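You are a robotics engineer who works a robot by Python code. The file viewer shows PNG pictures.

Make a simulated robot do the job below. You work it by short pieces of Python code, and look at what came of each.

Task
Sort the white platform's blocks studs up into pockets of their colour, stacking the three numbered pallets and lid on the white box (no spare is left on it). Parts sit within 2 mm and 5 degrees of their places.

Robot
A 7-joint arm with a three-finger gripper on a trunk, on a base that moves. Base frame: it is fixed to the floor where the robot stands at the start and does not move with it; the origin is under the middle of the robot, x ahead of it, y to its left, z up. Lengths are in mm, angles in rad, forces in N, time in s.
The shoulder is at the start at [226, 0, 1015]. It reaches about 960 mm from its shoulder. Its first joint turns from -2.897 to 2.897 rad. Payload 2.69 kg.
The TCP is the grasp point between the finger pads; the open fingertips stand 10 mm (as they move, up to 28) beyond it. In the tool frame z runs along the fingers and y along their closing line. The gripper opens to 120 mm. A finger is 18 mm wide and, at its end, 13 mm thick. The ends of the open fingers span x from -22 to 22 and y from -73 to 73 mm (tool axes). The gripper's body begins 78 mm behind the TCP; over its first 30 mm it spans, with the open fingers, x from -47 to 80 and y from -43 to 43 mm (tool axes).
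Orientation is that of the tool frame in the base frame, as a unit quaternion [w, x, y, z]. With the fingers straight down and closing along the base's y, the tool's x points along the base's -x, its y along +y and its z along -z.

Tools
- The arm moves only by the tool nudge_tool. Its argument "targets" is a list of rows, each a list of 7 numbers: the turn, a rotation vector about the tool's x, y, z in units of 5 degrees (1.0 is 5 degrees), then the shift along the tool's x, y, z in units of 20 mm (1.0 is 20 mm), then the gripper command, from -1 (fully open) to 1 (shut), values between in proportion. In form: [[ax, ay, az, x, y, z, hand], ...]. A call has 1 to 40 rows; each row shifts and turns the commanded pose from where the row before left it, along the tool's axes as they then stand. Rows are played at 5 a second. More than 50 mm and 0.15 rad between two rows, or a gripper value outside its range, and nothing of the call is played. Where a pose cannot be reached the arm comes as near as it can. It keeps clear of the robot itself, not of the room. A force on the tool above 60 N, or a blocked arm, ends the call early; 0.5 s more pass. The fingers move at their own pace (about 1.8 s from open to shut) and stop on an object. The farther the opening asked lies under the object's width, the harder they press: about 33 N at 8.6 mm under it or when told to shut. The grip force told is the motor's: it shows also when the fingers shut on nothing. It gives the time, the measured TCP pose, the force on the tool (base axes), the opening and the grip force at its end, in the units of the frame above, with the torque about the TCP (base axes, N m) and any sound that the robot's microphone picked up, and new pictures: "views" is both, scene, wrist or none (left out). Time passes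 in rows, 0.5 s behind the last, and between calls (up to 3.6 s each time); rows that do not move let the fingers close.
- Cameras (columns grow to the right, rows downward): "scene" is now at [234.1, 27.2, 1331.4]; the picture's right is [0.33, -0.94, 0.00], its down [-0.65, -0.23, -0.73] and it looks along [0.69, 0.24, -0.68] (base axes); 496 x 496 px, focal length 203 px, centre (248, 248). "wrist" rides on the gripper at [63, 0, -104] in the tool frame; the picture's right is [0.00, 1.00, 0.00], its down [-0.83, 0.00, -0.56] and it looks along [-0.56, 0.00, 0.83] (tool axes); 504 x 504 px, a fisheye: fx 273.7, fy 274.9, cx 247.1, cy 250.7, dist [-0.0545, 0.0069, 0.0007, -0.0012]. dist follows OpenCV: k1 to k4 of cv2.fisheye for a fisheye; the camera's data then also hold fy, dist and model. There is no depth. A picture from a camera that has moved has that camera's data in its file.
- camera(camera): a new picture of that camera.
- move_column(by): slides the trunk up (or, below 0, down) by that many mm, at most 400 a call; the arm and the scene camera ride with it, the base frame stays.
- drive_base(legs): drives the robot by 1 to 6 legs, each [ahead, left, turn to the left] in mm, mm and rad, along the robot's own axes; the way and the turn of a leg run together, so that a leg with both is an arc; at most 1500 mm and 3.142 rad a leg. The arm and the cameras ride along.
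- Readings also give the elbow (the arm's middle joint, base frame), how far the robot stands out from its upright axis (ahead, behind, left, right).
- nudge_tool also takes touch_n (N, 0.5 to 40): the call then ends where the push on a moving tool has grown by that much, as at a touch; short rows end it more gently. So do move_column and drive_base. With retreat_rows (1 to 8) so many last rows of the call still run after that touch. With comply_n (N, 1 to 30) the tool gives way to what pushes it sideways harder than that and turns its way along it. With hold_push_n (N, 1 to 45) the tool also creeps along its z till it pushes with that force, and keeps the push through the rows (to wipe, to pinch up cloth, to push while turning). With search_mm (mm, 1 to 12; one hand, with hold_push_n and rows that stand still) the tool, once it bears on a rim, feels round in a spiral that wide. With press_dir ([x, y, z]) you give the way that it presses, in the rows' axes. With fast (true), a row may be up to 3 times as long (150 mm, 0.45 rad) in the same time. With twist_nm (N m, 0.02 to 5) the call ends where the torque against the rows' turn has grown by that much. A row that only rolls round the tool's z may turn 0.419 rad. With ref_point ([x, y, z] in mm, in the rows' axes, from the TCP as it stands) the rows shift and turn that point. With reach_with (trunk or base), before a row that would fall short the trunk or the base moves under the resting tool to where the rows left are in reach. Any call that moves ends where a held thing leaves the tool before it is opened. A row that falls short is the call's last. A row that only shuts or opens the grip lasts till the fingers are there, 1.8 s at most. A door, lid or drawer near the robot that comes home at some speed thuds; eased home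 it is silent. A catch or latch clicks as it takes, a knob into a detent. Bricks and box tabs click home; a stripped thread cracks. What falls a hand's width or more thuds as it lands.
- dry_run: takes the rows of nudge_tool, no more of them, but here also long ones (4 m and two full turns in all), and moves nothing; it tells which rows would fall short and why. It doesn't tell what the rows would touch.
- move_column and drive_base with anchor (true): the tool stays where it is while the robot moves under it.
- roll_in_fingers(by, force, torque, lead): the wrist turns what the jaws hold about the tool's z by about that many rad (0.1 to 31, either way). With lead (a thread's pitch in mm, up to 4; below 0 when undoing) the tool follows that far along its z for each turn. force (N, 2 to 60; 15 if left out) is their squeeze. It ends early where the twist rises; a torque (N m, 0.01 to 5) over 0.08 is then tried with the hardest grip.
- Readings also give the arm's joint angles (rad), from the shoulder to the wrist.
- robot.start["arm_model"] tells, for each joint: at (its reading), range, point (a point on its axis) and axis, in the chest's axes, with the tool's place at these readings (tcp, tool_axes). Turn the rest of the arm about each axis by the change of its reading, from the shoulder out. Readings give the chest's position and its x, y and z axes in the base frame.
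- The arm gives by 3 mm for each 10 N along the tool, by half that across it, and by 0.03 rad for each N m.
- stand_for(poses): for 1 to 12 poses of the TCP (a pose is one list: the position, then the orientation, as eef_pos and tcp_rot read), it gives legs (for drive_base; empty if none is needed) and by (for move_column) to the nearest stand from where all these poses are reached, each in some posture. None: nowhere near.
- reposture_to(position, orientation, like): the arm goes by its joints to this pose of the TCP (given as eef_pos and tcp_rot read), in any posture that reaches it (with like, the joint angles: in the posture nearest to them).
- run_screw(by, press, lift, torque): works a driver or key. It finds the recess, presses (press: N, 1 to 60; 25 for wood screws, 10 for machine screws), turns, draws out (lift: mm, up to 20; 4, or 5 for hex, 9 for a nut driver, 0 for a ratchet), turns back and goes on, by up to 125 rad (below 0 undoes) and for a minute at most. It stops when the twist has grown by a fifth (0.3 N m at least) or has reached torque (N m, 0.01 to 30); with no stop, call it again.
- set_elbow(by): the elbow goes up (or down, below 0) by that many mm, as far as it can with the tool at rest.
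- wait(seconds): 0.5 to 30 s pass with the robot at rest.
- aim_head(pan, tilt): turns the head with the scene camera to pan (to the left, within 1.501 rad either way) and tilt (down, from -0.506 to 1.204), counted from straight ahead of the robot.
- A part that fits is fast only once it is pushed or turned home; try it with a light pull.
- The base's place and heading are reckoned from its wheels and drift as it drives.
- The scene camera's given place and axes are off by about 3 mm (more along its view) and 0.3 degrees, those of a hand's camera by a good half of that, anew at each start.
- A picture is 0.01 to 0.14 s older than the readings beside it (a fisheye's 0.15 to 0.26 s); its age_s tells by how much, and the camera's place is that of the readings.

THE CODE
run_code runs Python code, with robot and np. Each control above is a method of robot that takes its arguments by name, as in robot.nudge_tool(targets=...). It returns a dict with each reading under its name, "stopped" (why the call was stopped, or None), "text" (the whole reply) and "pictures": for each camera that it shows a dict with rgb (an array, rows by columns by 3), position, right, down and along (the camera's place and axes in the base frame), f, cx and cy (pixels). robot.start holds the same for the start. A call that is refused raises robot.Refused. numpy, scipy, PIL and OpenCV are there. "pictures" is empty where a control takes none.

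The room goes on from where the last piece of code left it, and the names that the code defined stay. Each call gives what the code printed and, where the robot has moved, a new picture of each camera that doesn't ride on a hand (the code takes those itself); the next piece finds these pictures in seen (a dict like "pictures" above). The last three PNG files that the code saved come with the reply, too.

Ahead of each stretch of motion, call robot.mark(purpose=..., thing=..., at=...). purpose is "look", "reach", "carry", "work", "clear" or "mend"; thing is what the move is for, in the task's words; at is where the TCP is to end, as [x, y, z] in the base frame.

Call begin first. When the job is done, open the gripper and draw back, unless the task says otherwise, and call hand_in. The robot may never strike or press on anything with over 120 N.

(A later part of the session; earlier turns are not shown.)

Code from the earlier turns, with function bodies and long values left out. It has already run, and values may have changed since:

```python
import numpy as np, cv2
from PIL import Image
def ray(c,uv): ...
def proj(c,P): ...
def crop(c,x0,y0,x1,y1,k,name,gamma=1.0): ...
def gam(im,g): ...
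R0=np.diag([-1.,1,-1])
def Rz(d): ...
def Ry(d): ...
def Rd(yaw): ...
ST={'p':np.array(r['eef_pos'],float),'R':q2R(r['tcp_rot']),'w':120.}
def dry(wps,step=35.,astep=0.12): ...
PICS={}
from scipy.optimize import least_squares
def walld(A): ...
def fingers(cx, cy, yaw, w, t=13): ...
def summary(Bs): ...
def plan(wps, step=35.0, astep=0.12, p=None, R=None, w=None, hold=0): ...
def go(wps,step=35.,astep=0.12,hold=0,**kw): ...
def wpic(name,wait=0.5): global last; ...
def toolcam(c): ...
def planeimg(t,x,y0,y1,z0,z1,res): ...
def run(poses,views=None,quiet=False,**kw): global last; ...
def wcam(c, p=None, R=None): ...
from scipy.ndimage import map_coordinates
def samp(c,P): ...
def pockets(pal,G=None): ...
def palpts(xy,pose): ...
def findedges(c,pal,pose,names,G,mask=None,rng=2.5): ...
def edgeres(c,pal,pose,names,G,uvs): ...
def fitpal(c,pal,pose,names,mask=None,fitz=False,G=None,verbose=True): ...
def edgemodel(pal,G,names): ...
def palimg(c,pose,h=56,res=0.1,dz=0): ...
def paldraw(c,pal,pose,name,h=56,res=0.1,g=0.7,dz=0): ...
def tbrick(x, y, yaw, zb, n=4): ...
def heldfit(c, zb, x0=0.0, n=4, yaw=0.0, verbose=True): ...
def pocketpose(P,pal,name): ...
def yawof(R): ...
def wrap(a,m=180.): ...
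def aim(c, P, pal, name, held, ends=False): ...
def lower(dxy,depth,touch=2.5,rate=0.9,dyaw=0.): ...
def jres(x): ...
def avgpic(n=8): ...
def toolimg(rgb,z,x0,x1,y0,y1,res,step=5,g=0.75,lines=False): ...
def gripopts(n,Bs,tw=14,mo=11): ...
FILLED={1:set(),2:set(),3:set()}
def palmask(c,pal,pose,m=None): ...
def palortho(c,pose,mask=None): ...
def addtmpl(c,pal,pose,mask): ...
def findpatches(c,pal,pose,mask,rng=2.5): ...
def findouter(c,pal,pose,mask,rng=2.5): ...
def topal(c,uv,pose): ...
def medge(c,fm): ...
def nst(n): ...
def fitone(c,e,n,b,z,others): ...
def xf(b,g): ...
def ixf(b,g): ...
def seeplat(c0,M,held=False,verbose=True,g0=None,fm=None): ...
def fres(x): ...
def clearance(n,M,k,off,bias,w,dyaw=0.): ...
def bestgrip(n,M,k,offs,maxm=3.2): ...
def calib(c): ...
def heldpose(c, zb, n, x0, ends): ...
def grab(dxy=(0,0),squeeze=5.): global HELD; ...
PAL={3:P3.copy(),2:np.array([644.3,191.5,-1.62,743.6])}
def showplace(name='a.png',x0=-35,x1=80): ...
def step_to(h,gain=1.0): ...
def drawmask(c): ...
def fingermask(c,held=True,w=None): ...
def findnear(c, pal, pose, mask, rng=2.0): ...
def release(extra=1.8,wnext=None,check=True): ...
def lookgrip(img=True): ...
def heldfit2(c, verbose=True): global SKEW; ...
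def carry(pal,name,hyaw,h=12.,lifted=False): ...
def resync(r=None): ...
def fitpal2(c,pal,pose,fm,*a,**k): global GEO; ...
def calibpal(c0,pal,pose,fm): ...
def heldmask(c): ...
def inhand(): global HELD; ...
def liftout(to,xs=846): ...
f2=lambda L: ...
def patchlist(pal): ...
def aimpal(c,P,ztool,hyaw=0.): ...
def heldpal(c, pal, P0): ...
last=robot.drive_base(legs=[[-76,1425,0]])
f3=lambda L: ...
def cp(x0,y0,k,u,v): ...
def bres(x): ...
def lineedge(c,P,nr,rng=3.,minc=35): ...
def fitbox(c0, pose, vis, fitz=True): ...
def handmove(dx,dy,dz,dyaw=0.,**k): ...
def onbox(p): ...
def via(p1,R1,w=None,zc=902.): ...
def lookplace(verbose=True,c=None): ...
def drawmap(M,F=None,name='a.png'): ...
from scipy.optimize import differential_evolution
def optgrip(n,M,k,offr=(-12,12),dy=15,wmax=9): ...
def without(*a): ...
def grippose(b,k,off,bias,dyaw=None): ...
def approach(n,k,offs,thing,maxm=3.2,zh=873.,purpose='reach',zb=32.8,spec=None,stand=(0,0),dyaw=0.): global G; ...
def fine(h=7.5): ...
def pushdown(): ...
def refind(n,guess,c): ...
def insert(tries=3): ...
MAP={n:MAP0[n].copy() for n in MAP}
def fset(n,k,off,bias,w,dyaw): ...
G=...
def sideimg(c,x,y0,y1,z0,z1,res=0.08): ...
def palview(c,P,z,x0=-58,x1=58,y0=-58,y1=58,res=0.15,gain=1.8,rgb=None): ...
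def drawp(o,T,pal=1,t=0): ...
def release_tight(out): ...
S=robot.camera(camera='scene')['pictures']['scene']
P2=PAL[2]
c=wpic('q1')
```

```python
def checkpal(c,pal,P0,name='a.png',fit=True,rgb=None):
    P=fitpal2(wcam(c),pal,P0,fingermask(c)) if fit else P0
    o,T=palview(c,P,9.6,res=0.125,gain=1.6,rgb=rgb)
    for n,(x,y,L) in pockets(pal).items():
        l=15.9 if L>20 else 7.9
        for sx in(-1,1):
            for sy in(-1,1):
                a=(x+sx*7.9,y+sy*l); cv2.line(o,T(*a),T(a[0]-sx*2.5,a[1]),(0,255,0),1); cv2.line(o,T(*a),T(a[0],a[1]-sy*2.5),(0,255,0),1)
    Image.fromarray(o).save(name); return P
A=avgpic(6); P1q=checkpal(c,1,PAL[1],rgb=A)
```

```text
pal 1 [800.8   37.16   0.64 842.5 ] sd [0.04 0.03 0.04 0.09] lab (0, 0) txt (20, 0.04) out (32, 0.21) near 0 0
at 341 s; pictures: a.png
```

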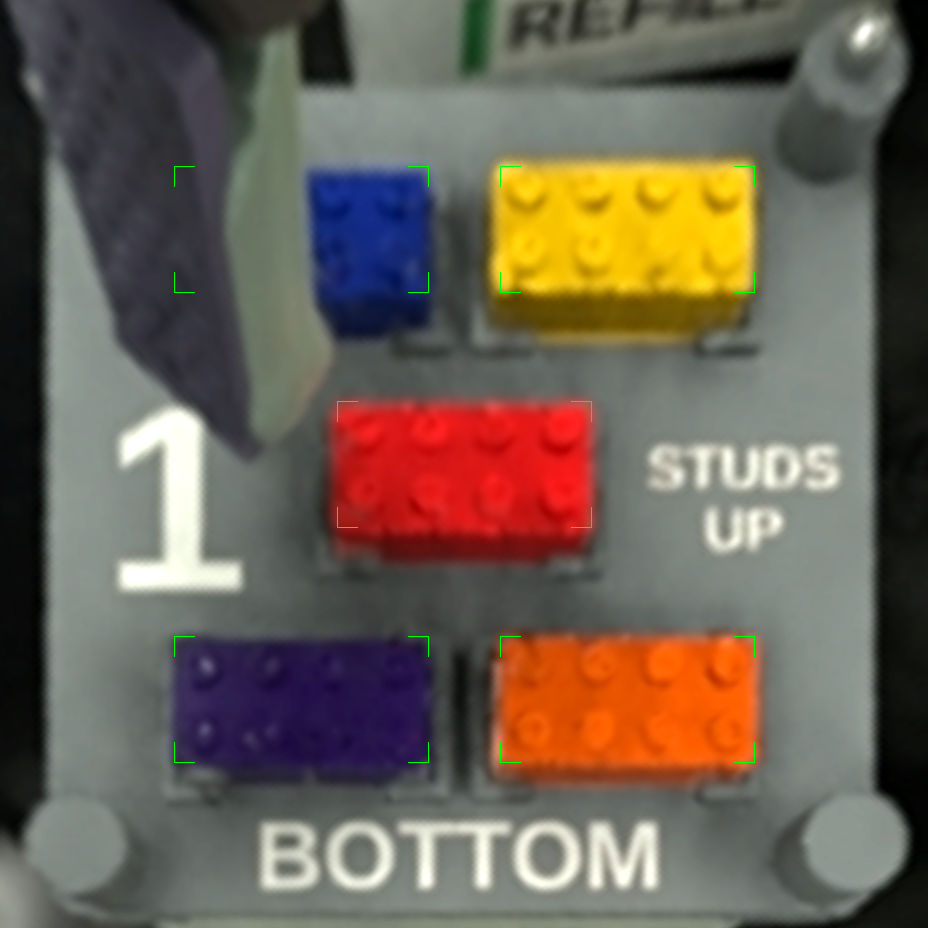

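```python
P2=PAL[2]
go([((715,138,900),Rd(20),115),(np.r_[P2[:2],815],Rd(P2[2]),115),(np.r_[P2[:2],772],Rd(P2[2]),115)],step=[38,38,25],astep=0.14)
c=wpic('q2'); P=checkpal(c,2,PAL[2]); d,dy=aimpal(c,P,13.3); print(d,dy,c['w'])
Image.fromarray(gam(c['rgb'],0.75)).resize((1008,1008),Image.LANCZOS).save('b.png')
```

```text
t 343.6 pos [646.4, 196.9, 773.2] err [1.12 0.25 1.2 ] rot err [-0.23  0.23  0.07] F [-1.4, -0.6, 0.2] w 115.6 g 0.1 stop None
   q [-1.241, 1.484, 1.58, 2.485, 1.625, 1.634, 1.909] elbow [501.1, 528.1, 985.6] []
pal 2 [647.1  197.17  -1.1  743.17] sd [0.03 0.02 0.03 0.06] lab (57, 0.18) txt (34, 0.04) out (40, 0.08) near 0 0
[  0.56   0.47 -16.53] -0.06907521064329103 115.6
at 344 s; pictures: scene, a.png, b.png
```

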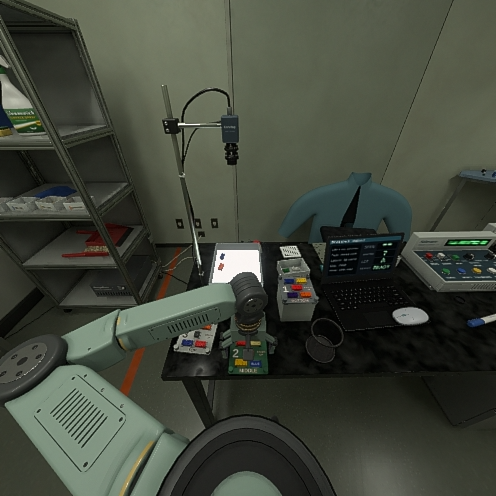

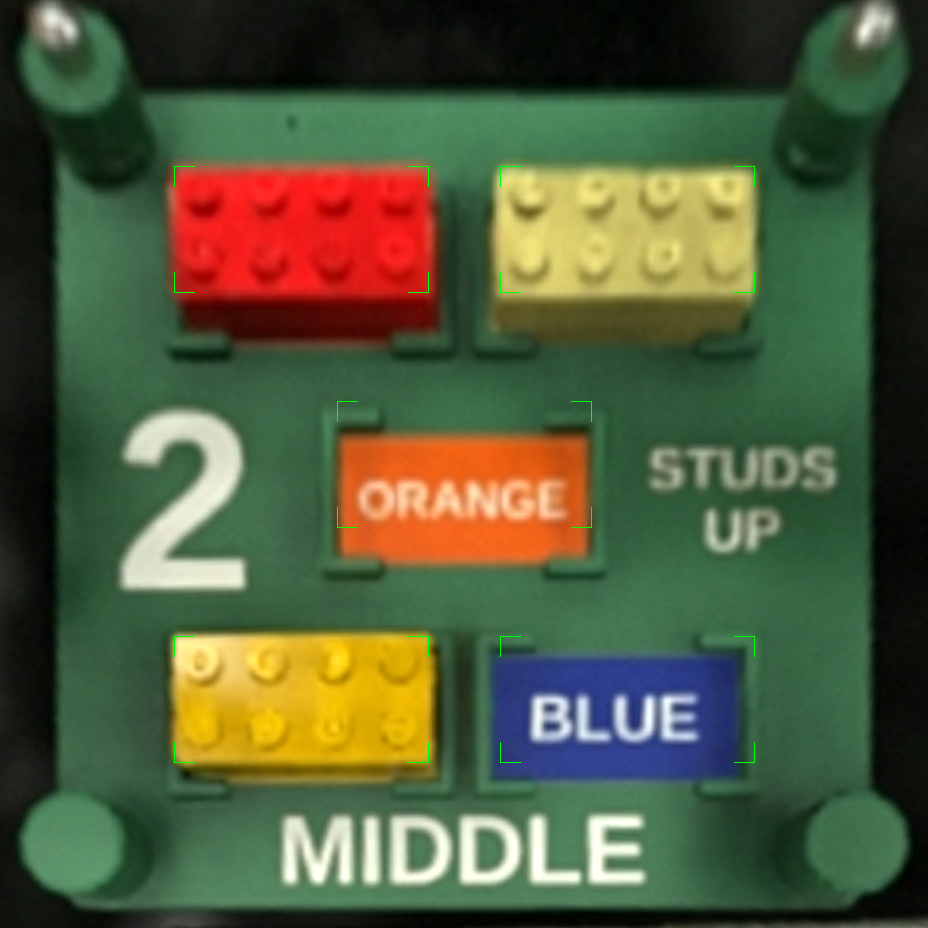

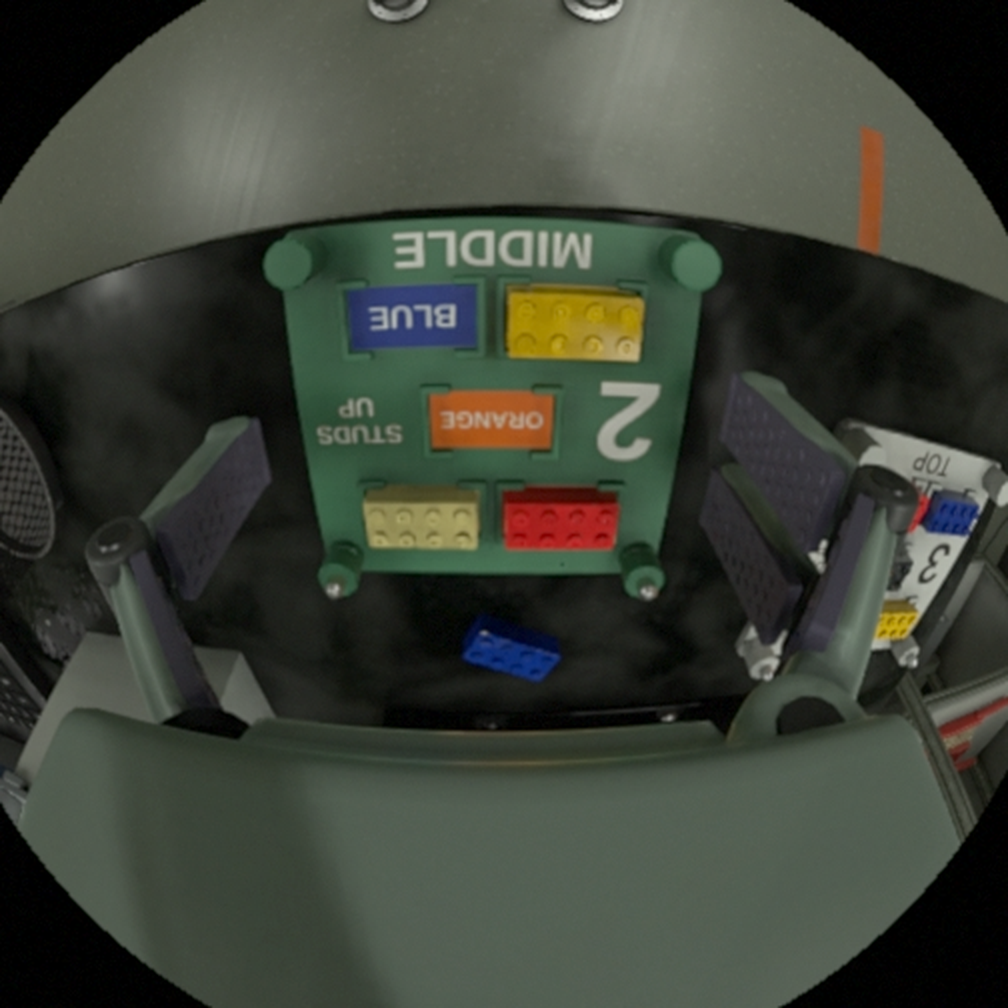

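```python
p=ST['p'].copy(); R=Rz(dy)@ST['R']
poses=[(p+[d[0]*0.7,d[1]*0.7,-z],R,112.2) for z in (3,7,11,14,15.5,16.5,17.5,18.5,19.5,20.5,21.5,22.5)]
r=run(poses,touch_n=2.5)
c=wpic('q3'); H2=heldpal(c,2,np.array([0,0,0,-11.])); print(c['w'],last.get('mean force'))
```

```text
STOPPED stopped in row 11: the force on the tool changed by as much as was asked; the commanded pose now lies on the row's line, as far along as the tool got
t 346.9 pos [645.7, 196.6, 753.1] err [ 0.03 -0.38  0.  ] rot err [-0.11  0.23  0.14] F [-0.5, -0.3, 0.5] w 112.7 g 0.9 stop stopped in row 11: the force on the tool changed by as much as was asked; the commanded pose now lies on the row's line, as far along as the tool got
   q [-1.244, 1.468, 1.641, 2.48, 1.686, 1.609, 1.913] elbow [498.3, 528.2, 981.6] []
pal 2 [  0.45   0.16  -0.08 -10.68] sd [0.03 0.02 0.03 0.05] lab (57, 0.18) txt (34, 0.05) out (28, 0.09) near 0 0
112.7 [0.03, 0.18, 0.66]
at 347 s; pictures: scene
```

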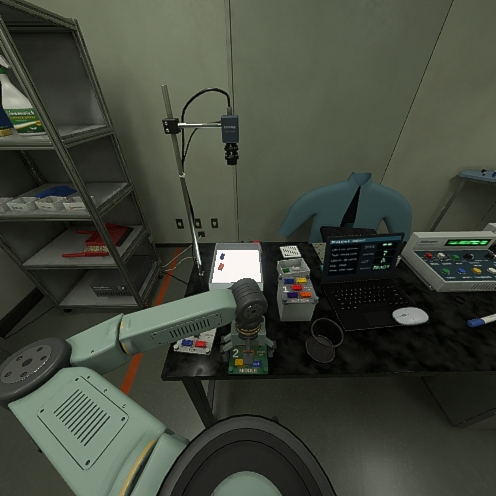

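```python
p=ST['p'].copy()
r=run([(p+[0,0,1.4],ST['R'],112.2),(p+[0,0,1.4],ST['R'],101.5)])
c=wpic('q4'); H2a=heldpal(c,2,H2); print(c['w'],last.get('mean force'))
P1=PAL[1]
robot.mark(purpose='carry',thing='pallet 2',at=[float(P1[0]),float(P1[1]),870.])
go([(ST['p']+[0,0,25],None,None)],step=9)
c=wpic('q5'); H2=heldpal(c,2,H2a); print(c['w'],last.get('mean force'),last['torque'])
Image.fromarray(gam(c['rgb'],0.75)).resize((1008,1008),Image.LANCZOS).save('b.png')
```

```text
t 348.5 pos [645.6, 197.6, 756.3] err [-0.07  0.62  1.8 ] rot err [-0.11  0.12  0.25] F [0.1, -0.5, 0.2] w 108.1 g 19.5 stop None
   q [-1.243, 1.471, 1.635, 2.482, 1.681, 1.611, 1.911] elbow [501.3, 528.6, 979.5] []
pal 2 [  0.42  -0.16  -0.12 -12.66] sd [0.03 0.02 0.03 0.05] lab (57, 0.17) txt (34, 0.05) out (28, 0.09) near 0 0
108.1 [-0.01, 0.1, 0.25]
t 350.3 pos [646.3, 196.1, 780.7] err [ 0.63 -0.88  1.2 ] rot err [-0.11  0.23  0.25] F [-0.5, 0.0, -0.4] w 108.1 g 20.2 stop None
   q [-1.236, 1.501, 1.559, 2.484, 1.6, 1.635, 1.904] elbow [502.2, 529.3, 993.5] []
pal 2 [  0.43  -0.15  -0.11 -12.67] sd [0.03 0.02 0.03 0.05] lab (57, 0.17) txt (34, 0.05) out (28, 0.09) near 0 0
108.1 [0.12, -0.23, -0.91] [-0.01, -0.03, 0.02]
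at 351 s; pictures: scene, b.png
```

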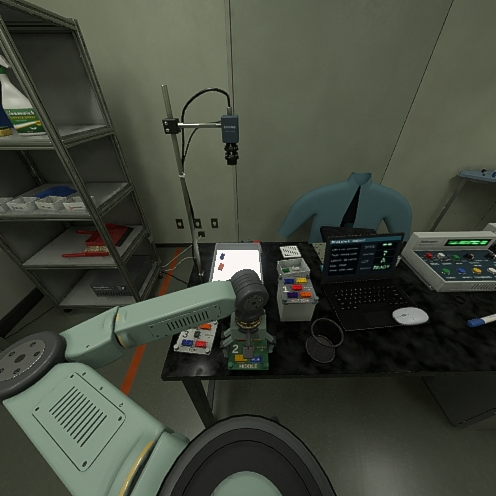

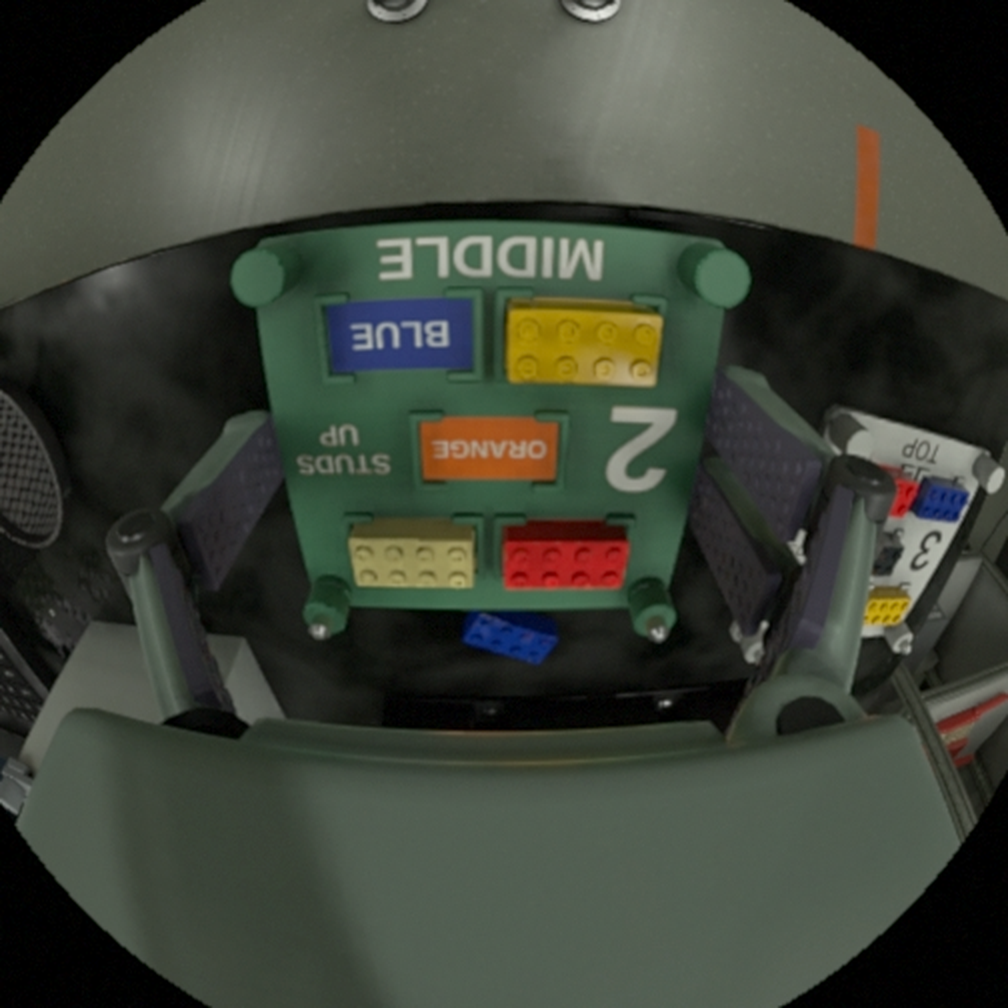

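```python
def heldpalmask(c,H,grow=1.5):
    cc=wcam(c,np.zeros(3),R0); m=fingermask(c).copy(); s=54.7+grow; t=np.linspace(-s,s,21)
    for z in (-4,0):
        xy=np.r_[np.c_[t,0*t+s],np.c_[0*t+s,-t],np.c_[-t,0*t-s],np.c_[0*t-s,t]]
        cv2.fillPoly(m,[np.round(proj(cc,palpts(xy,H)+[0,0,z])).astype(np.int32)],1)
    return m
def underpal(c,pal,H,guess,rngs=(3.5,2.2,1.8)):
    cc=wcam(c,np.zeros(3),R0); return fitpal2(cc,pal,np.array(guess,float),heldpalmask(c,H),rngs=rngs,zprior=0.0)
def inhandframe(c,P):
    y=yawof(c['Rt']); q=R0@c['Rt'].T@(np.array([P[0],P[1],P[3]])-c['tcp']); return np.array([q[0],q[1],wrap(P[2]-y,360),q[2]])
P1=np.array([800.3,38.7,0.55,842.6]); R=Rd(P1[2]-H2[2]); seat=np.r_[P1[:2]-Rz(P1[2])[:2,:2]@H2[:2],P1[3]+16-H2[3]]; print(seat)
p0=ST['p'].copy(); hov=seat+[20,0,13]
wp=[(np.r_[p0[:2]+[12,-10],865],None,None),(np.r_[p0[:2]+[45,-45],896],R,None),(hov+[-12,10,10],R,None),(hov,R,None)]
dry(wp,30); go(wp,step=[28,28,30,14])
c=wpic('q6'); H2=heldpal(c,2,H2); g=inhandframe(c,P1); print(g); U=underpal(c,1,H2,g)
Image.fromarray(gam(c['rgb'],0.75)).resize((1008,1008),Image.LANCZOS).save('b.png')
```

```text
[799.87  38.85 871.27]
every row is in reach
t 354.0 pos [820.7, 39.3, 884.5] err [0.83 0.45 0.23] rot err [0.23 0.23 0.14] F [0.1, -0.5, -0.1] w 108.1 g 19.7 stop None
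   q [-0.579, 1.737, 1.452, 1.768, 1.381, 1.656, 1.911] elbow [664.7, 364.7, 1088.2] []
pal 2 [  0.45  -0.16  -0.13 -12.73] sd [0.03 0.02 0.03 0.06] lab (57, 0.18) txt (34, 0.05) out (26, 0.22) near 0 0
[-19.94  -0.59  -0.25 -41.98]
pal 1 [-21.32  -0.84  -0.11 -42.76] sd [0.03 0.09 0.1  0.3 ] lab (0, 0) txt (10, 0.03) out (16, 0.07) near 0 0
at 355 s; pictures: scene, b.png
```

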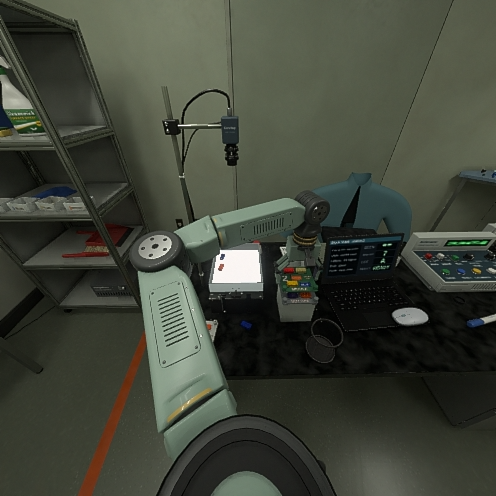

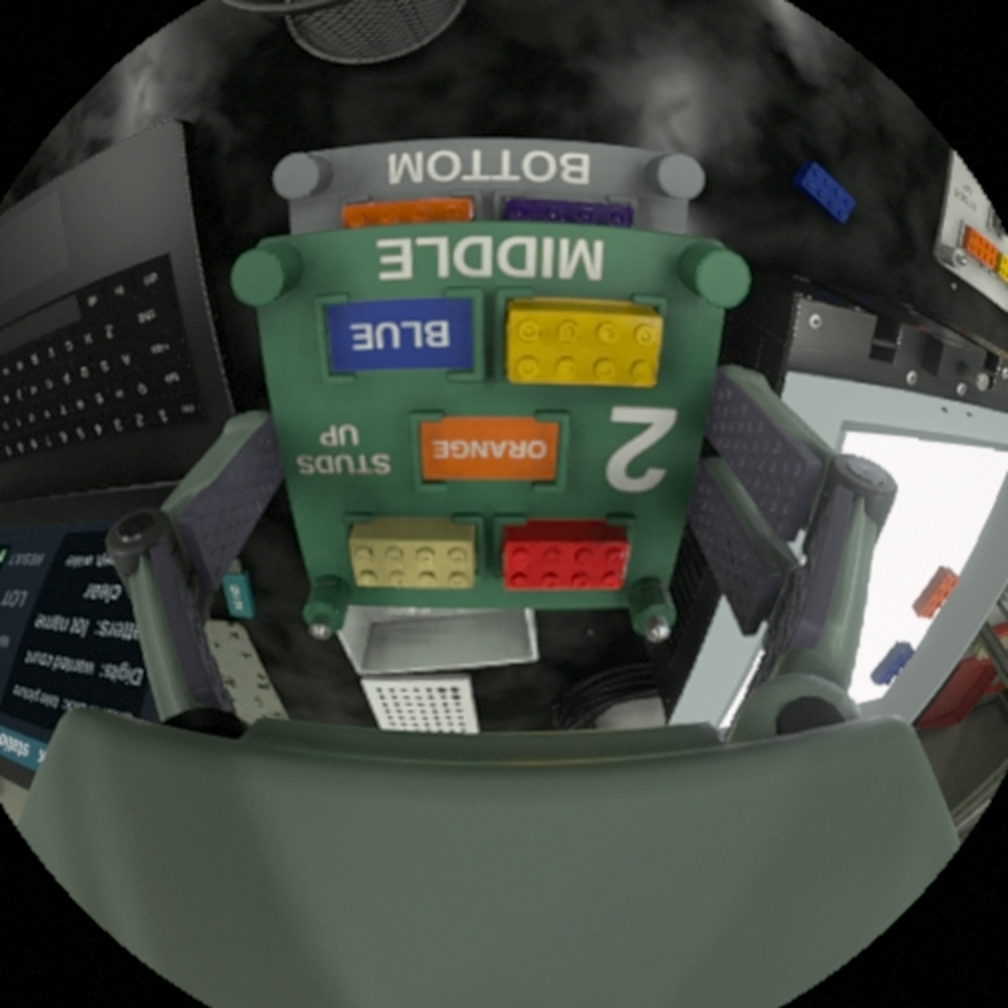

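```python
def postfit(c,H,U,verbose=True,zpost=12.,arc=70):
    # x, y, yaw of the lower pallet from its near edge and the near arcs of its two near posts
    cc=wcam(c,np.zeros(3),R0); U=np.array(U,float); fm=heldpalmask(c,H,0.2)
    for rng in(2.5,1.5,1.2):
        E=[];A=[]
        for t in np.linspace(-38,38,20):
            u=lineedge(cc,palpts(np.array([[-54.7,t]]),U)[0],Rz(U[2])@[-1,0,0],min(rng,1.5))
            if u is not None: E.append(u)
        for s in(-1,1):
            for a in np.radians(np.linspace(-arc,arc,15)):
                n=np.array([-np.cos(a),np.sin(a)]); q=palpts(np.array([[-47.9,s*47.9]])+6.4*n,U)[0]+[0,0,zpost]
                uv=proj(cc,q+Rz(U[2])@np.r_[-n,0]*0.8)
                if fm[int(round(uv[1])),int(round(uv[0]))] or n[1]*s<-0.3: continue
                u=lineedge(cc,q,Rz(U[2])@np.r_[n,0],rng)
                if u is not None: A.append((u,s))
        E=np.array(E); Au=np.array([a[0] for a in A]); As=np.array([a[1] for a in A])
        def res(x):
            P=np.r_[x[:3],U[3]]; q=topal(cc,Au,P+[0,0,0,zpost])
            return np.r_[topal(cc,E,P)[:,0]+54.7,np.hypot(q[:,0]+47.9,q[:,1]-As*47.9)-x[3]]
        so=least_squares(res,np.r_[U[:3],6.4],loss='soft_l1',f_scale=0.2); U[:3]=so.x[:3]
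    if verbose: print('posts',U,'r',so.x[3].round(2),len(E),(As>0).sum(),(As<0).sum(),'rms',np.sqrt(np.mean(so.fun**2)).round(2))
    return U
Ub=postfit(c,H2,U)
d=U[:2]-H2[:2]; handmove(d[0]+4.5,d[1],-4.0,U[2]-H2[2],step=12)
c=wpic('q7'); H2=heldpal(c,2,H2); U2=postfit(c,H2,[H2[0]-4.5,H2[1],H2[2],U[3]+4.0])
crop(c,100,70,400,170,4,'b.png',0.7)
```

```text
posts [-21.49  -0.95  -0.17 -42.76] r 6.17 20 9 9 rms 0.09
t 355.5 pos [802.3, 37.0, 882.0] err [-0.32 -0.97  1.73] rot err [0.23 0.23 0.12] F [0.3, 0.6, -1.3] w 108.1 g 19.3 stop None
   q [-0.595, 1.737, 1.45, 1.831, 1.379, 1.648, 1.864] elbow [662.2, 366.5, 1080.7] []
pal 2 [  0.45  -0.16  -0.12 -12.76] sd [0.03 0.02 0.03 0.06] lab (57, 0.18) txt (34, 0.06) out (27, 0.22) near 0 0
posts [ -3.72   1.33  -0.01 -38.76] r 6.03 20 8 7 rms 0.23
at 356 s; pictures: scene, b.png
```

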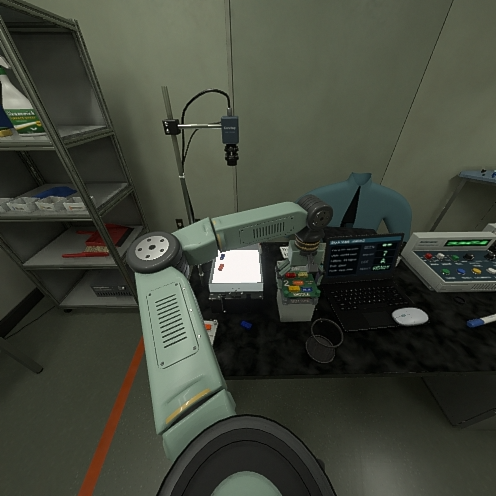

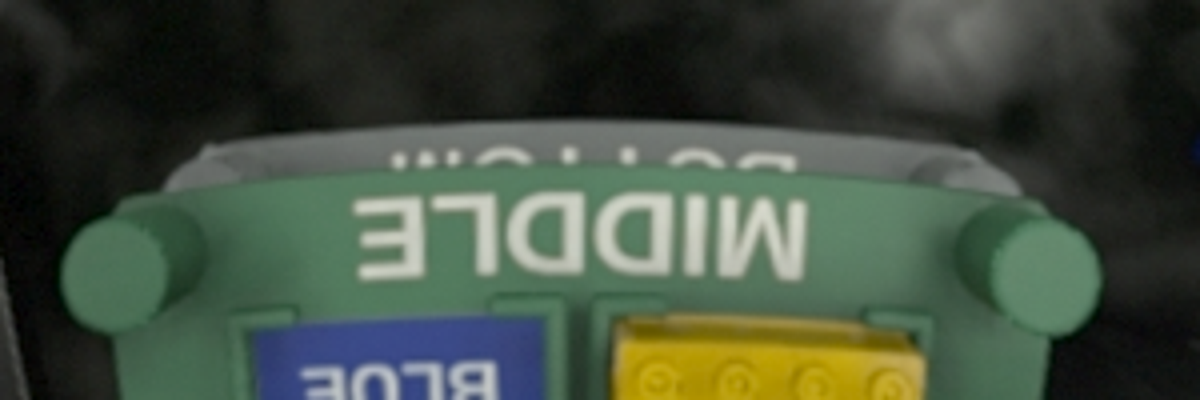

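```python
def strip(c,U,x0,x1,ys):
    cc=wcam(c,np.zeros(3),R0); X,Y=np.meshgrid(np.linspace(x0,x1,5),ys,indexing='ij')
    uv=proj(cc,palpts(np.c_[X.ravel(),Y.ravel()],U)).reshape(5,-1,2)
    g=c['rgb'].astype(float).mean(2); return map_coordinates(g,[uv[...,1],uv[...,0]],order=3).mean(0)
def stripfit(cref,Uref,c,U,x0=-52.,x1=-50.):
    ys=np.arange(-30,30,0.2); a=strip(cref,Uref,x0,x1,ys); best=None
    for dz in np.arange(-3,3.01,0.25):
        for dy in np.arange(-3,3.01,0.1):
            b=strip(c,U+[0,dy,0,dz],x0,x1,ys); s=np.corrcoef(a,b)[0,1]
            if best is None or s>best[0]: best=(s,dy,dz)
    print('strip corr %.3f dy %.2f dz %.2f'%best); return U+[0,best[1],0,best[2]]
U3=stripfit(PICS['q6'],Ub,c,U2); print(U3, U3+(U-Ub))
```

```text
strip corr 0.988 dy 0.10 dz -0.25
[ -3.72   1.43  -0.01 -39.01] [ -3.55   1.55   0.05 -39.01]
at 356 s; pictures: none, as the robot has not moved
```

```python
handmove(-4.05,1.45,-1.2,0.1,step=3)
c=wpic('q8'); A=avgpic(6); c['rgb']=A; H2=heldpal(c,2,H2)
def cornerview(c,U,name='b.png'):
    cc=wcam(c,np.zeros(3),R0); X,Y=np.meshgrid(np.arange(-44,-60,-0.08),np.arange(60,-60,-0.08),indexing='ij')
    uv=proj(cc,palpts(np.c_[X.ravel(),Y.ravel()],U)).reshape(*X.shape,2).astype(np.float32)
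    return gam(cv2.remap(c['rgb'],uv[...,0],uv[...,1],cv2.INTER_CUBIC),0.6)
U4=np.array([H2[0],H2[1],H2[2],-37.8])
o=np.vstack([cornerview(PICS['q6'],Ub),cornerview(PICS['q7'],U3),cornerview(c,U4)])
for y in(50,-50,0): cv2.line(o,(int((60-y)/0.08),0),(int((60-y)/0.08),o.shape[0]),(0,255,255),1)
Image.fromarray(o).save('b.png')
cc=wcam(c,np.zeros(3),R0); E=[lineedge(cc,palpts(np.array([[-54.7,t]]),U4)[0],np.array([-1.,0,0]),1.2,20) for t in np.linspace(-38,38,20)]; E=np.array([e for e in E if e is not None]); q=topal(cc,E,U4); print(len(E),np.polyfit(q[:,1],q[:,0]+54.7,1)*[57.3,1])
```

```text
t 356.9 pos [798.9, 38.8, 879.2] err [ 0.35 -0.57  0.13] rot err [0.23 0.12 0.02] F [0.4, 0.4, -1.1] w 108.1 g 19.6 stop None
   q [-0.607, 1.733, 1.45, 1.85, 1.379, 1.644, 1.855] elbow [660.7, 369.2, 1086.0] []
pal 2 [  0.44  -0.15  -0.12 -12.7 ] sd [0.03 0.02 0.03 0.06] lab (57, 0.18) txt (34, 0.05) out (27, 0.29) near 0 0
20 [ 0.14 -0.51]
at 357 s; pictures: scene, b.png
```

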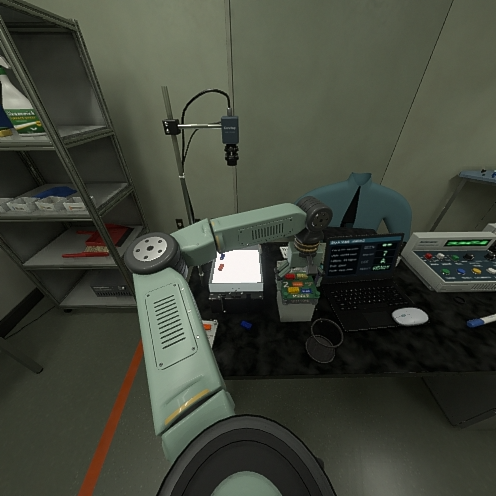

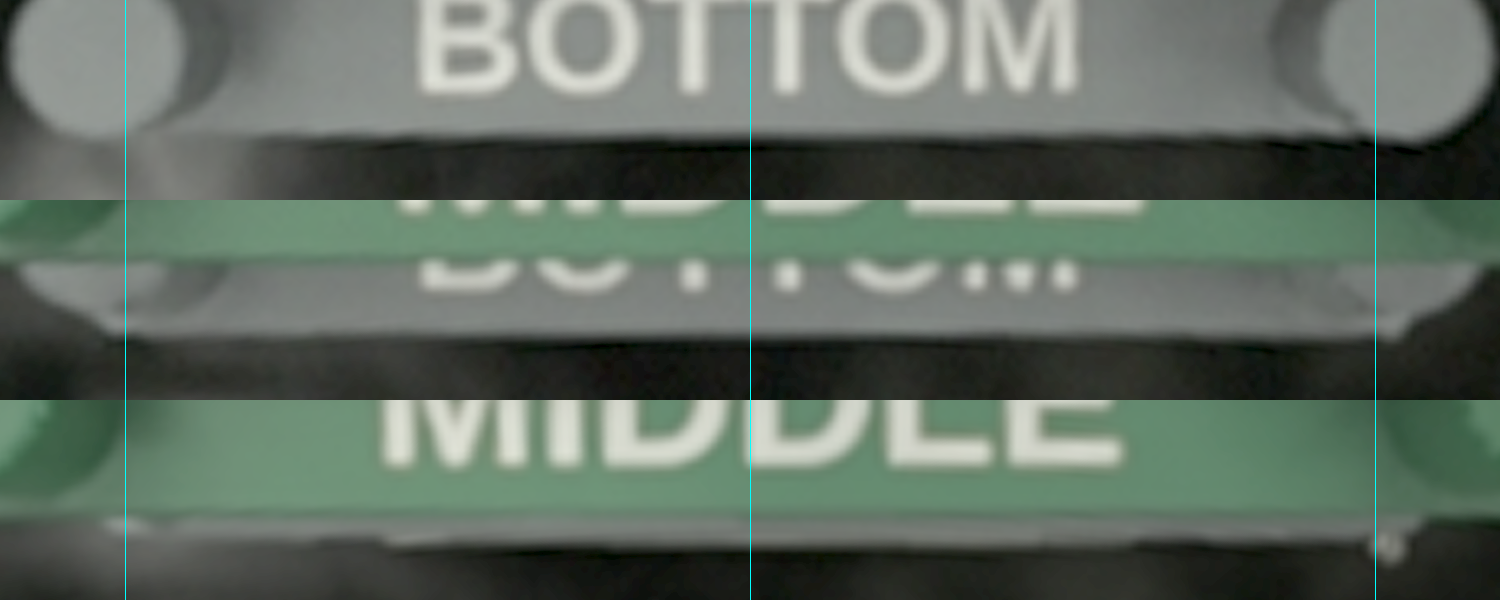

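```python
z0=ST['p'][2]; r=lower((-0.25,-0.25),11.5,touch=3.0,rate=1.0,dyaw=-0.05); print('went',z0-ST['p'][2])
c=wpic('q9'); H2b=heldpal(c,2,H2); print(last.get('mean force'),last['torque'])
S=robot.camera(camera='scene')['pictures']['scene']; crop(S,265,255,330,320,12,'b.png',0.8)
```

```text
STOPPED stopped in row 10: the force on the tool changed by as much as was asked; the commanded pose now lies on the row's line, as far along as the tool got
t 360.0 pos [798.3, 39.3, 871.9] err [-0.    0.18  0.  ] rot err [0.11 0.12 0.07] F [0.4, 1.0, 0.6] w 108.1 g 19.8 stop stopped in row 10: the force on the tool changed by as much as was asked; the commanded pose now lies on the row's line, as far along as the tool got
   q [-0.606, 1.724, 1.461, 1.855, 1.389, 1.634, 1.852] elbow [660.2, 373.5, 1080.5] []
went 7.1682427921609815
pal 2 [  0.44  -0.16  -0.13 -12.69] sd [0.03 0.02 0.03 0.06] lab (57, 0.19) txt (34, 0.05) out (25, 0.26) near 0 0
[0.36, 0.34, 0.45] [-0.03, 0.01, 0.02]
at 360 s; pictures: scene, b.png
```

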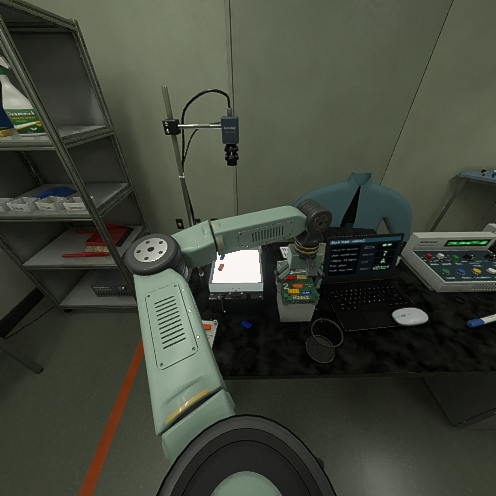

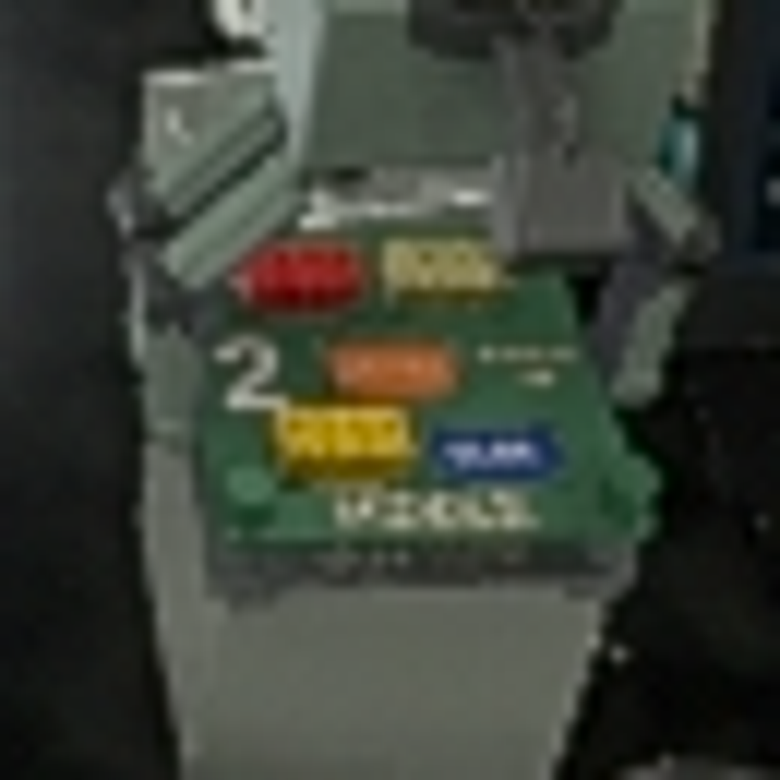

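```python
p=ST['p'].copy(); robot.mark(purpose='clear',thing='pallet 2',at=[float(v) for v in p+[0,0,40]])
r=run([(p,ST['R'],116.)],quiet=True); print(r['width'],r['contact_force'])
go([(p+[0,0,42],None,None)],step=15,quiet=True)
c=wpic('q10'); P=checkpal(c,2,np.array([799.5,38.7,0.5,858.8])); PAL[2]=0.5*(P+np.array([800.2,38.7,0.55,858.6]))
for off in (2.,2.5,3.):
    f=lambda x:-min(clearance('O2',MAP,3,off,x[0],x[1],0))
    so=differential_evolution(f,[(-2,2),(33,42)],seed=1,maxiter=25,popsize=8,polish=False)
    print(off,so.x.round(1),np.round(clearance('O2',MAP,3,off,so.x[0],so.x[1],0),1))
for k,offr in((2,(-14,8)),(0,(-12,12))): print('B1',k,optgrip('B1',without('O2'),k,offr,dy=28,wmax=25))
```

```text
115.6 [0.3, 0.7, 0.5]
pal 2 [798.44  37.87   0.71 858.74] sd [0.03 0.02 0.03 0.07] lab (57, 0.17) txt (34, 0.05) out (35, 0.22) near 0 0
2.0 [ 0.  41.8] [5.  8.1 9.3]
2.5 [ 0.  41.8] [5.  8.1 9.8]
3.0 [ 0.  41.8] [ 5.   8.1 10.3]
B1 2 (array([-14. ,   2.1,  24.2,   0. ]), array([ 2.2, 50. ,  2.2]))
B1 0 (array([11.9, -3.7, 24.7,  0.1]), array([ 0.7, 50. ,  0.7]))
at 363 s; pictures: scene, a.png
```

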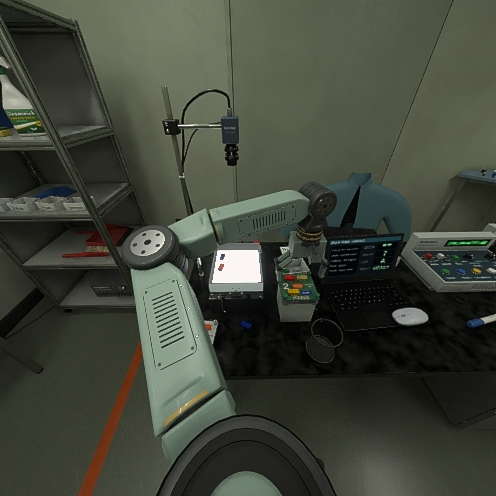

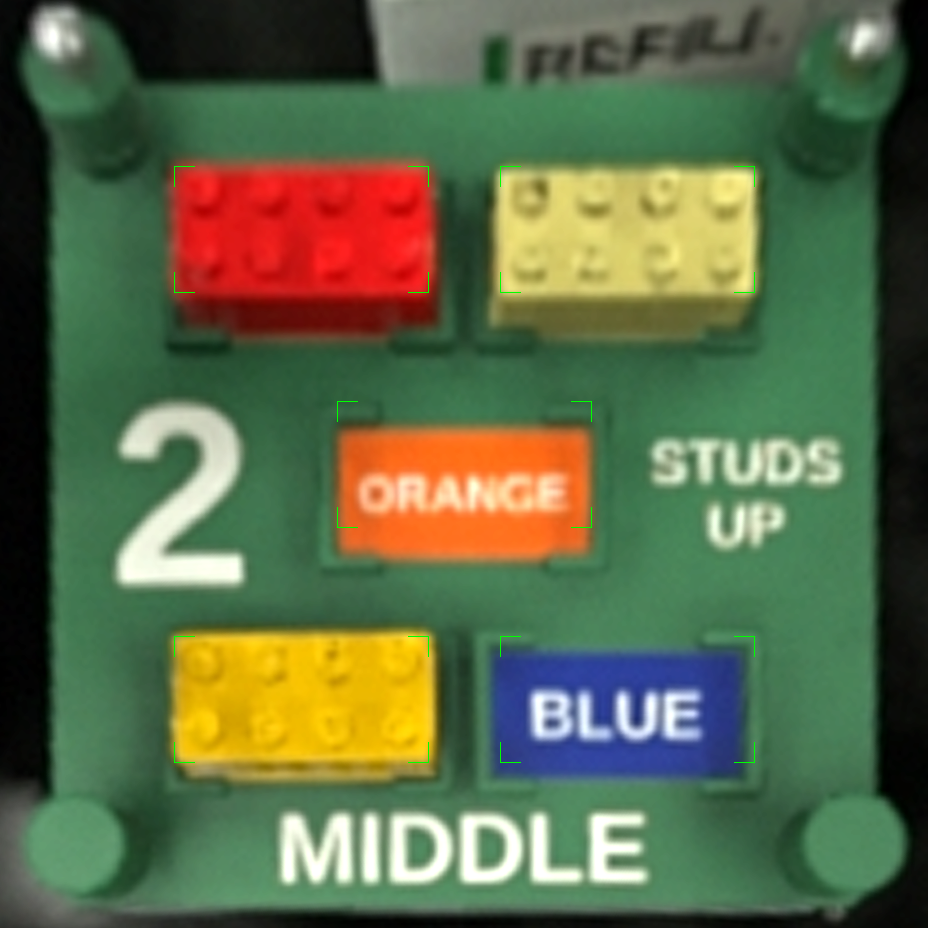

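```python
print([(k,PICS[k]['tcp'].tolist(),round(yawof(PICS[k]['Rt']))) for k in PICS if k[0] in 'gl'][-14:])
S=robot.camera(camera='scene')['pictures']['scene']; crop(S,140,70,280,310,4,'a.png',0.7)
ks=[k for k in PICS if k[0] in 'gl'][-4:]
Image.fromarray(np.vstack([np.hstack([gam(PICS[k]['rgb'],0.55) for k in ks[:2]]),np.hstack([gam(PICS[k]['rgb'],0.55) for k in ks[2:]])])).save('b.png'); print(ks)
```

```text
[('g48', [1004.5, 191.3, 873.0], 170), ('l50', [972.3, 209.7, 897.4], 171), ('g56', [891.9, 243.2, 875.5], 141), ('g72', [917.2, 246.8, 873.7], 48), ('g80', [1000.6, 235.8, 873.5], 138), ('g81', [1002.8, 234.8, 869.3], 137), ('l83', [975.1, 205.7, 896.6], 137), ('g89', [921.5, 247.2, 872.5], 139), ('g91', [973.3, 221.2, 874.7], 137), ('g100', [979.2, 242.7, 876.2], -107), ('g107', [953.8, 273.4, 876.1], -174), ('g108', [960.1, 244.6, 874.1], 96), ('g114', [1006.4, 267.5, 874.1], 164), ('l116', [959.1, 201.7, 895.7], 140)]
['g107', 'g108', 'g114', 'l116']
at 363 s; pictures: a.png, b.png
```

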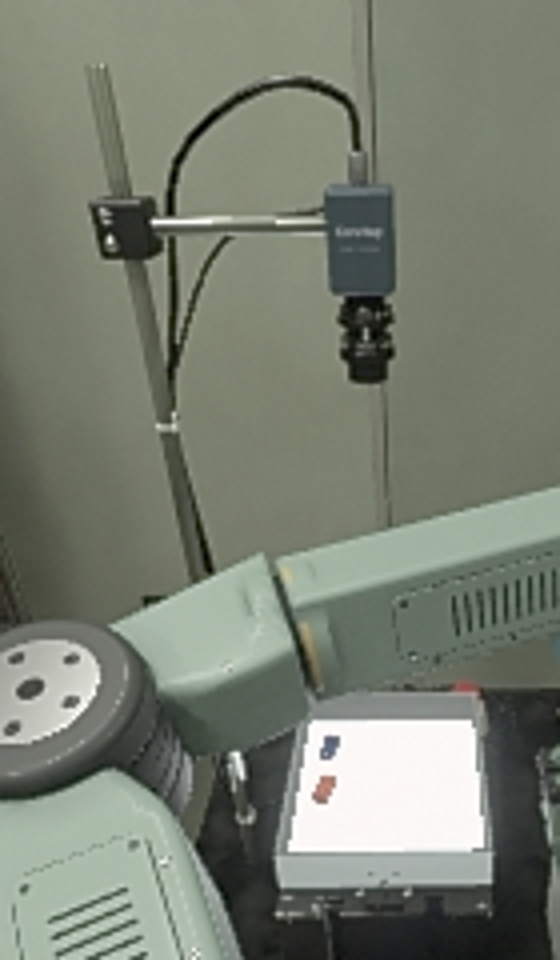

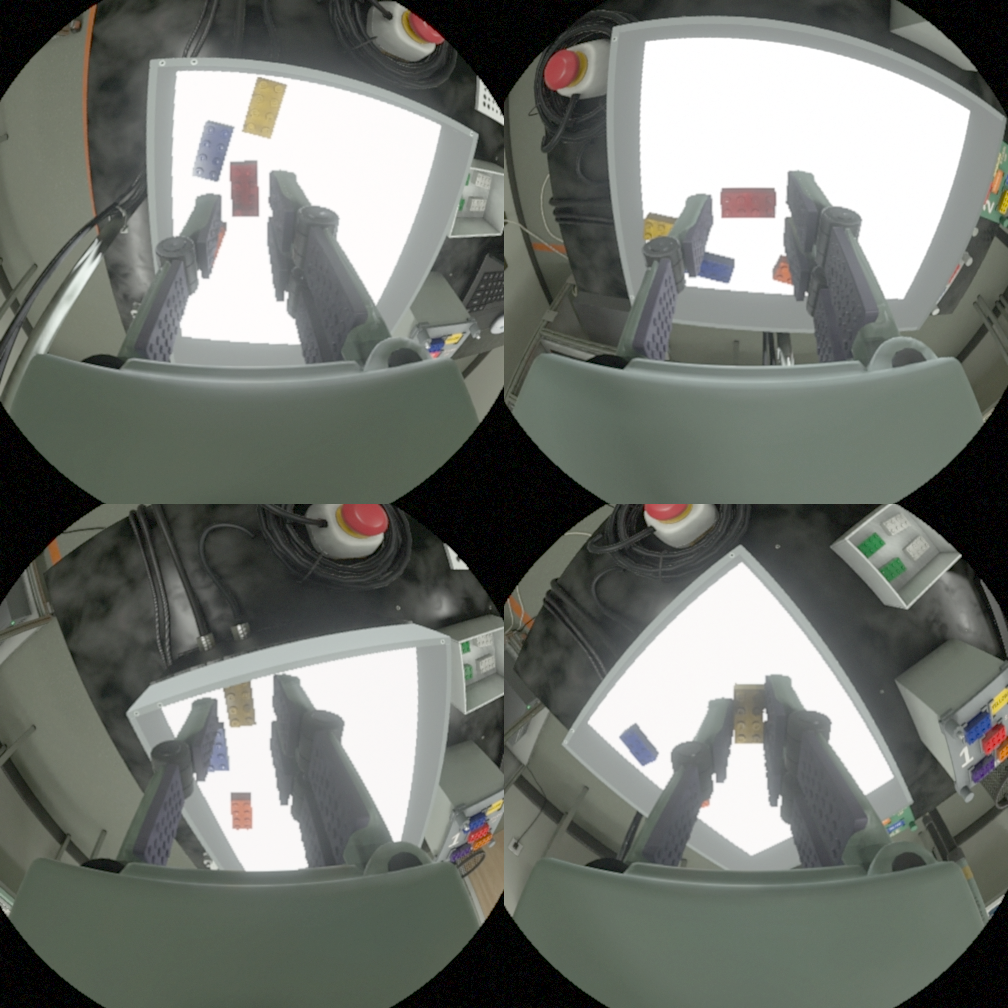

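```python
def bearing(c,uv):
    d=ray(c,np.array(uv,float)); d=np.array(d).reshape(-1); return c['position'][:2],d[:2]/np.linalg.norm(d[:2]),d[2]/np.linalg.norm(d[:2])
c7=wcam(PICS['g107']); c8=wcam(PICS['g108'])
def isect(a,b):
    t=np.linalg.solve(np.c_[a[1],-b[1]],b[0]-a[0]); return a[0]+t[0]*a[1],t
sp=[bearing(S,(140+u/4,70+v/4)) for u,v in[(97,70),(150,330),(168,430),(190,540),(236,775)]]
for uv in[(80,275),(60,310),(40,345),(100,250)]:
    b=bearing(c7,uv); print(uv,[isect(b,s)[0].round(0) for s in sp[1:4]],'z',(c7['position'][2]+b[2]*isect(b,sp[2])[1][0]).round())
b8=bearing(c8,(785-504,350)); print(isect(b8,bearing(c7,(60,310)))[0], isect(b8,sp[2])[0])
for uv in[(50,255),(20,310),(60,255)]:
    print('cable',isect(bearing(c7,uv),bearing(c8,(770-504,350)))[0])
```

```text
(80, 275) [array([914., 372.]), array([913., 373.]), array([914., 372.])] z 870.0
(60, 310) [array([913., 372.]), array([912., 372.]), array([913., 372.])] z 900.0
(40, 345) [array([913., 372.]), array([913., 372.]), array([913., 372.])] z 927.0
(100, 250) [array([913., 372.]), array([912., 372.]), array([912., 372.])] z 840.0
[916.52 368.5 ] [915.25 373.32]
cable [923.82 397.63]
cable [926.08 385.96]
cable [925.95 386.61]
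at 363 s; pictures: none, as the robot has not moved
```

```python
for off in (-6,-7,-8,-9):
  for dy in (0,3):
    f=lambda x:-min(clearance('O2',MAP,1,off,x[0],x[1],dy))
    so=differential_evolution(f,[(-2,2),(34,40)],seed=1,maxiter=25,popsize=8,polish=False)
    print(off,dy,so.x.round(1),np.round(clearance('O2',MAP,1,off,so.x[0],so.x[1],dy),1))
drawmap(MAP,fset('O2',1,-7.5,0,37.5,0))
```

```text
-6 0 [-0.4 35.4] [ 1.4 11.9  1.4]
-6 3 [-1.  39.2] [2.6 9.5 2.6]
-7 0 [-0.6 37.5] [ 2.2 10.7  2.2]
-7 3 [-0.2 39.4] [ 3.4 10.2  3.4]
-8 0 [-0.9 39.5] [3.  9.5 3. ]
-8 3 [ 0.1 40. ] [ 3.9 10.2  4.3]
-9 0 [-0.2 39.7] [ 3.8 10.2  3.8]
-9 3 [ 0.1 40. ] [ 3.9 10.3  5.2]
at 363 s; pictures: a.png
```

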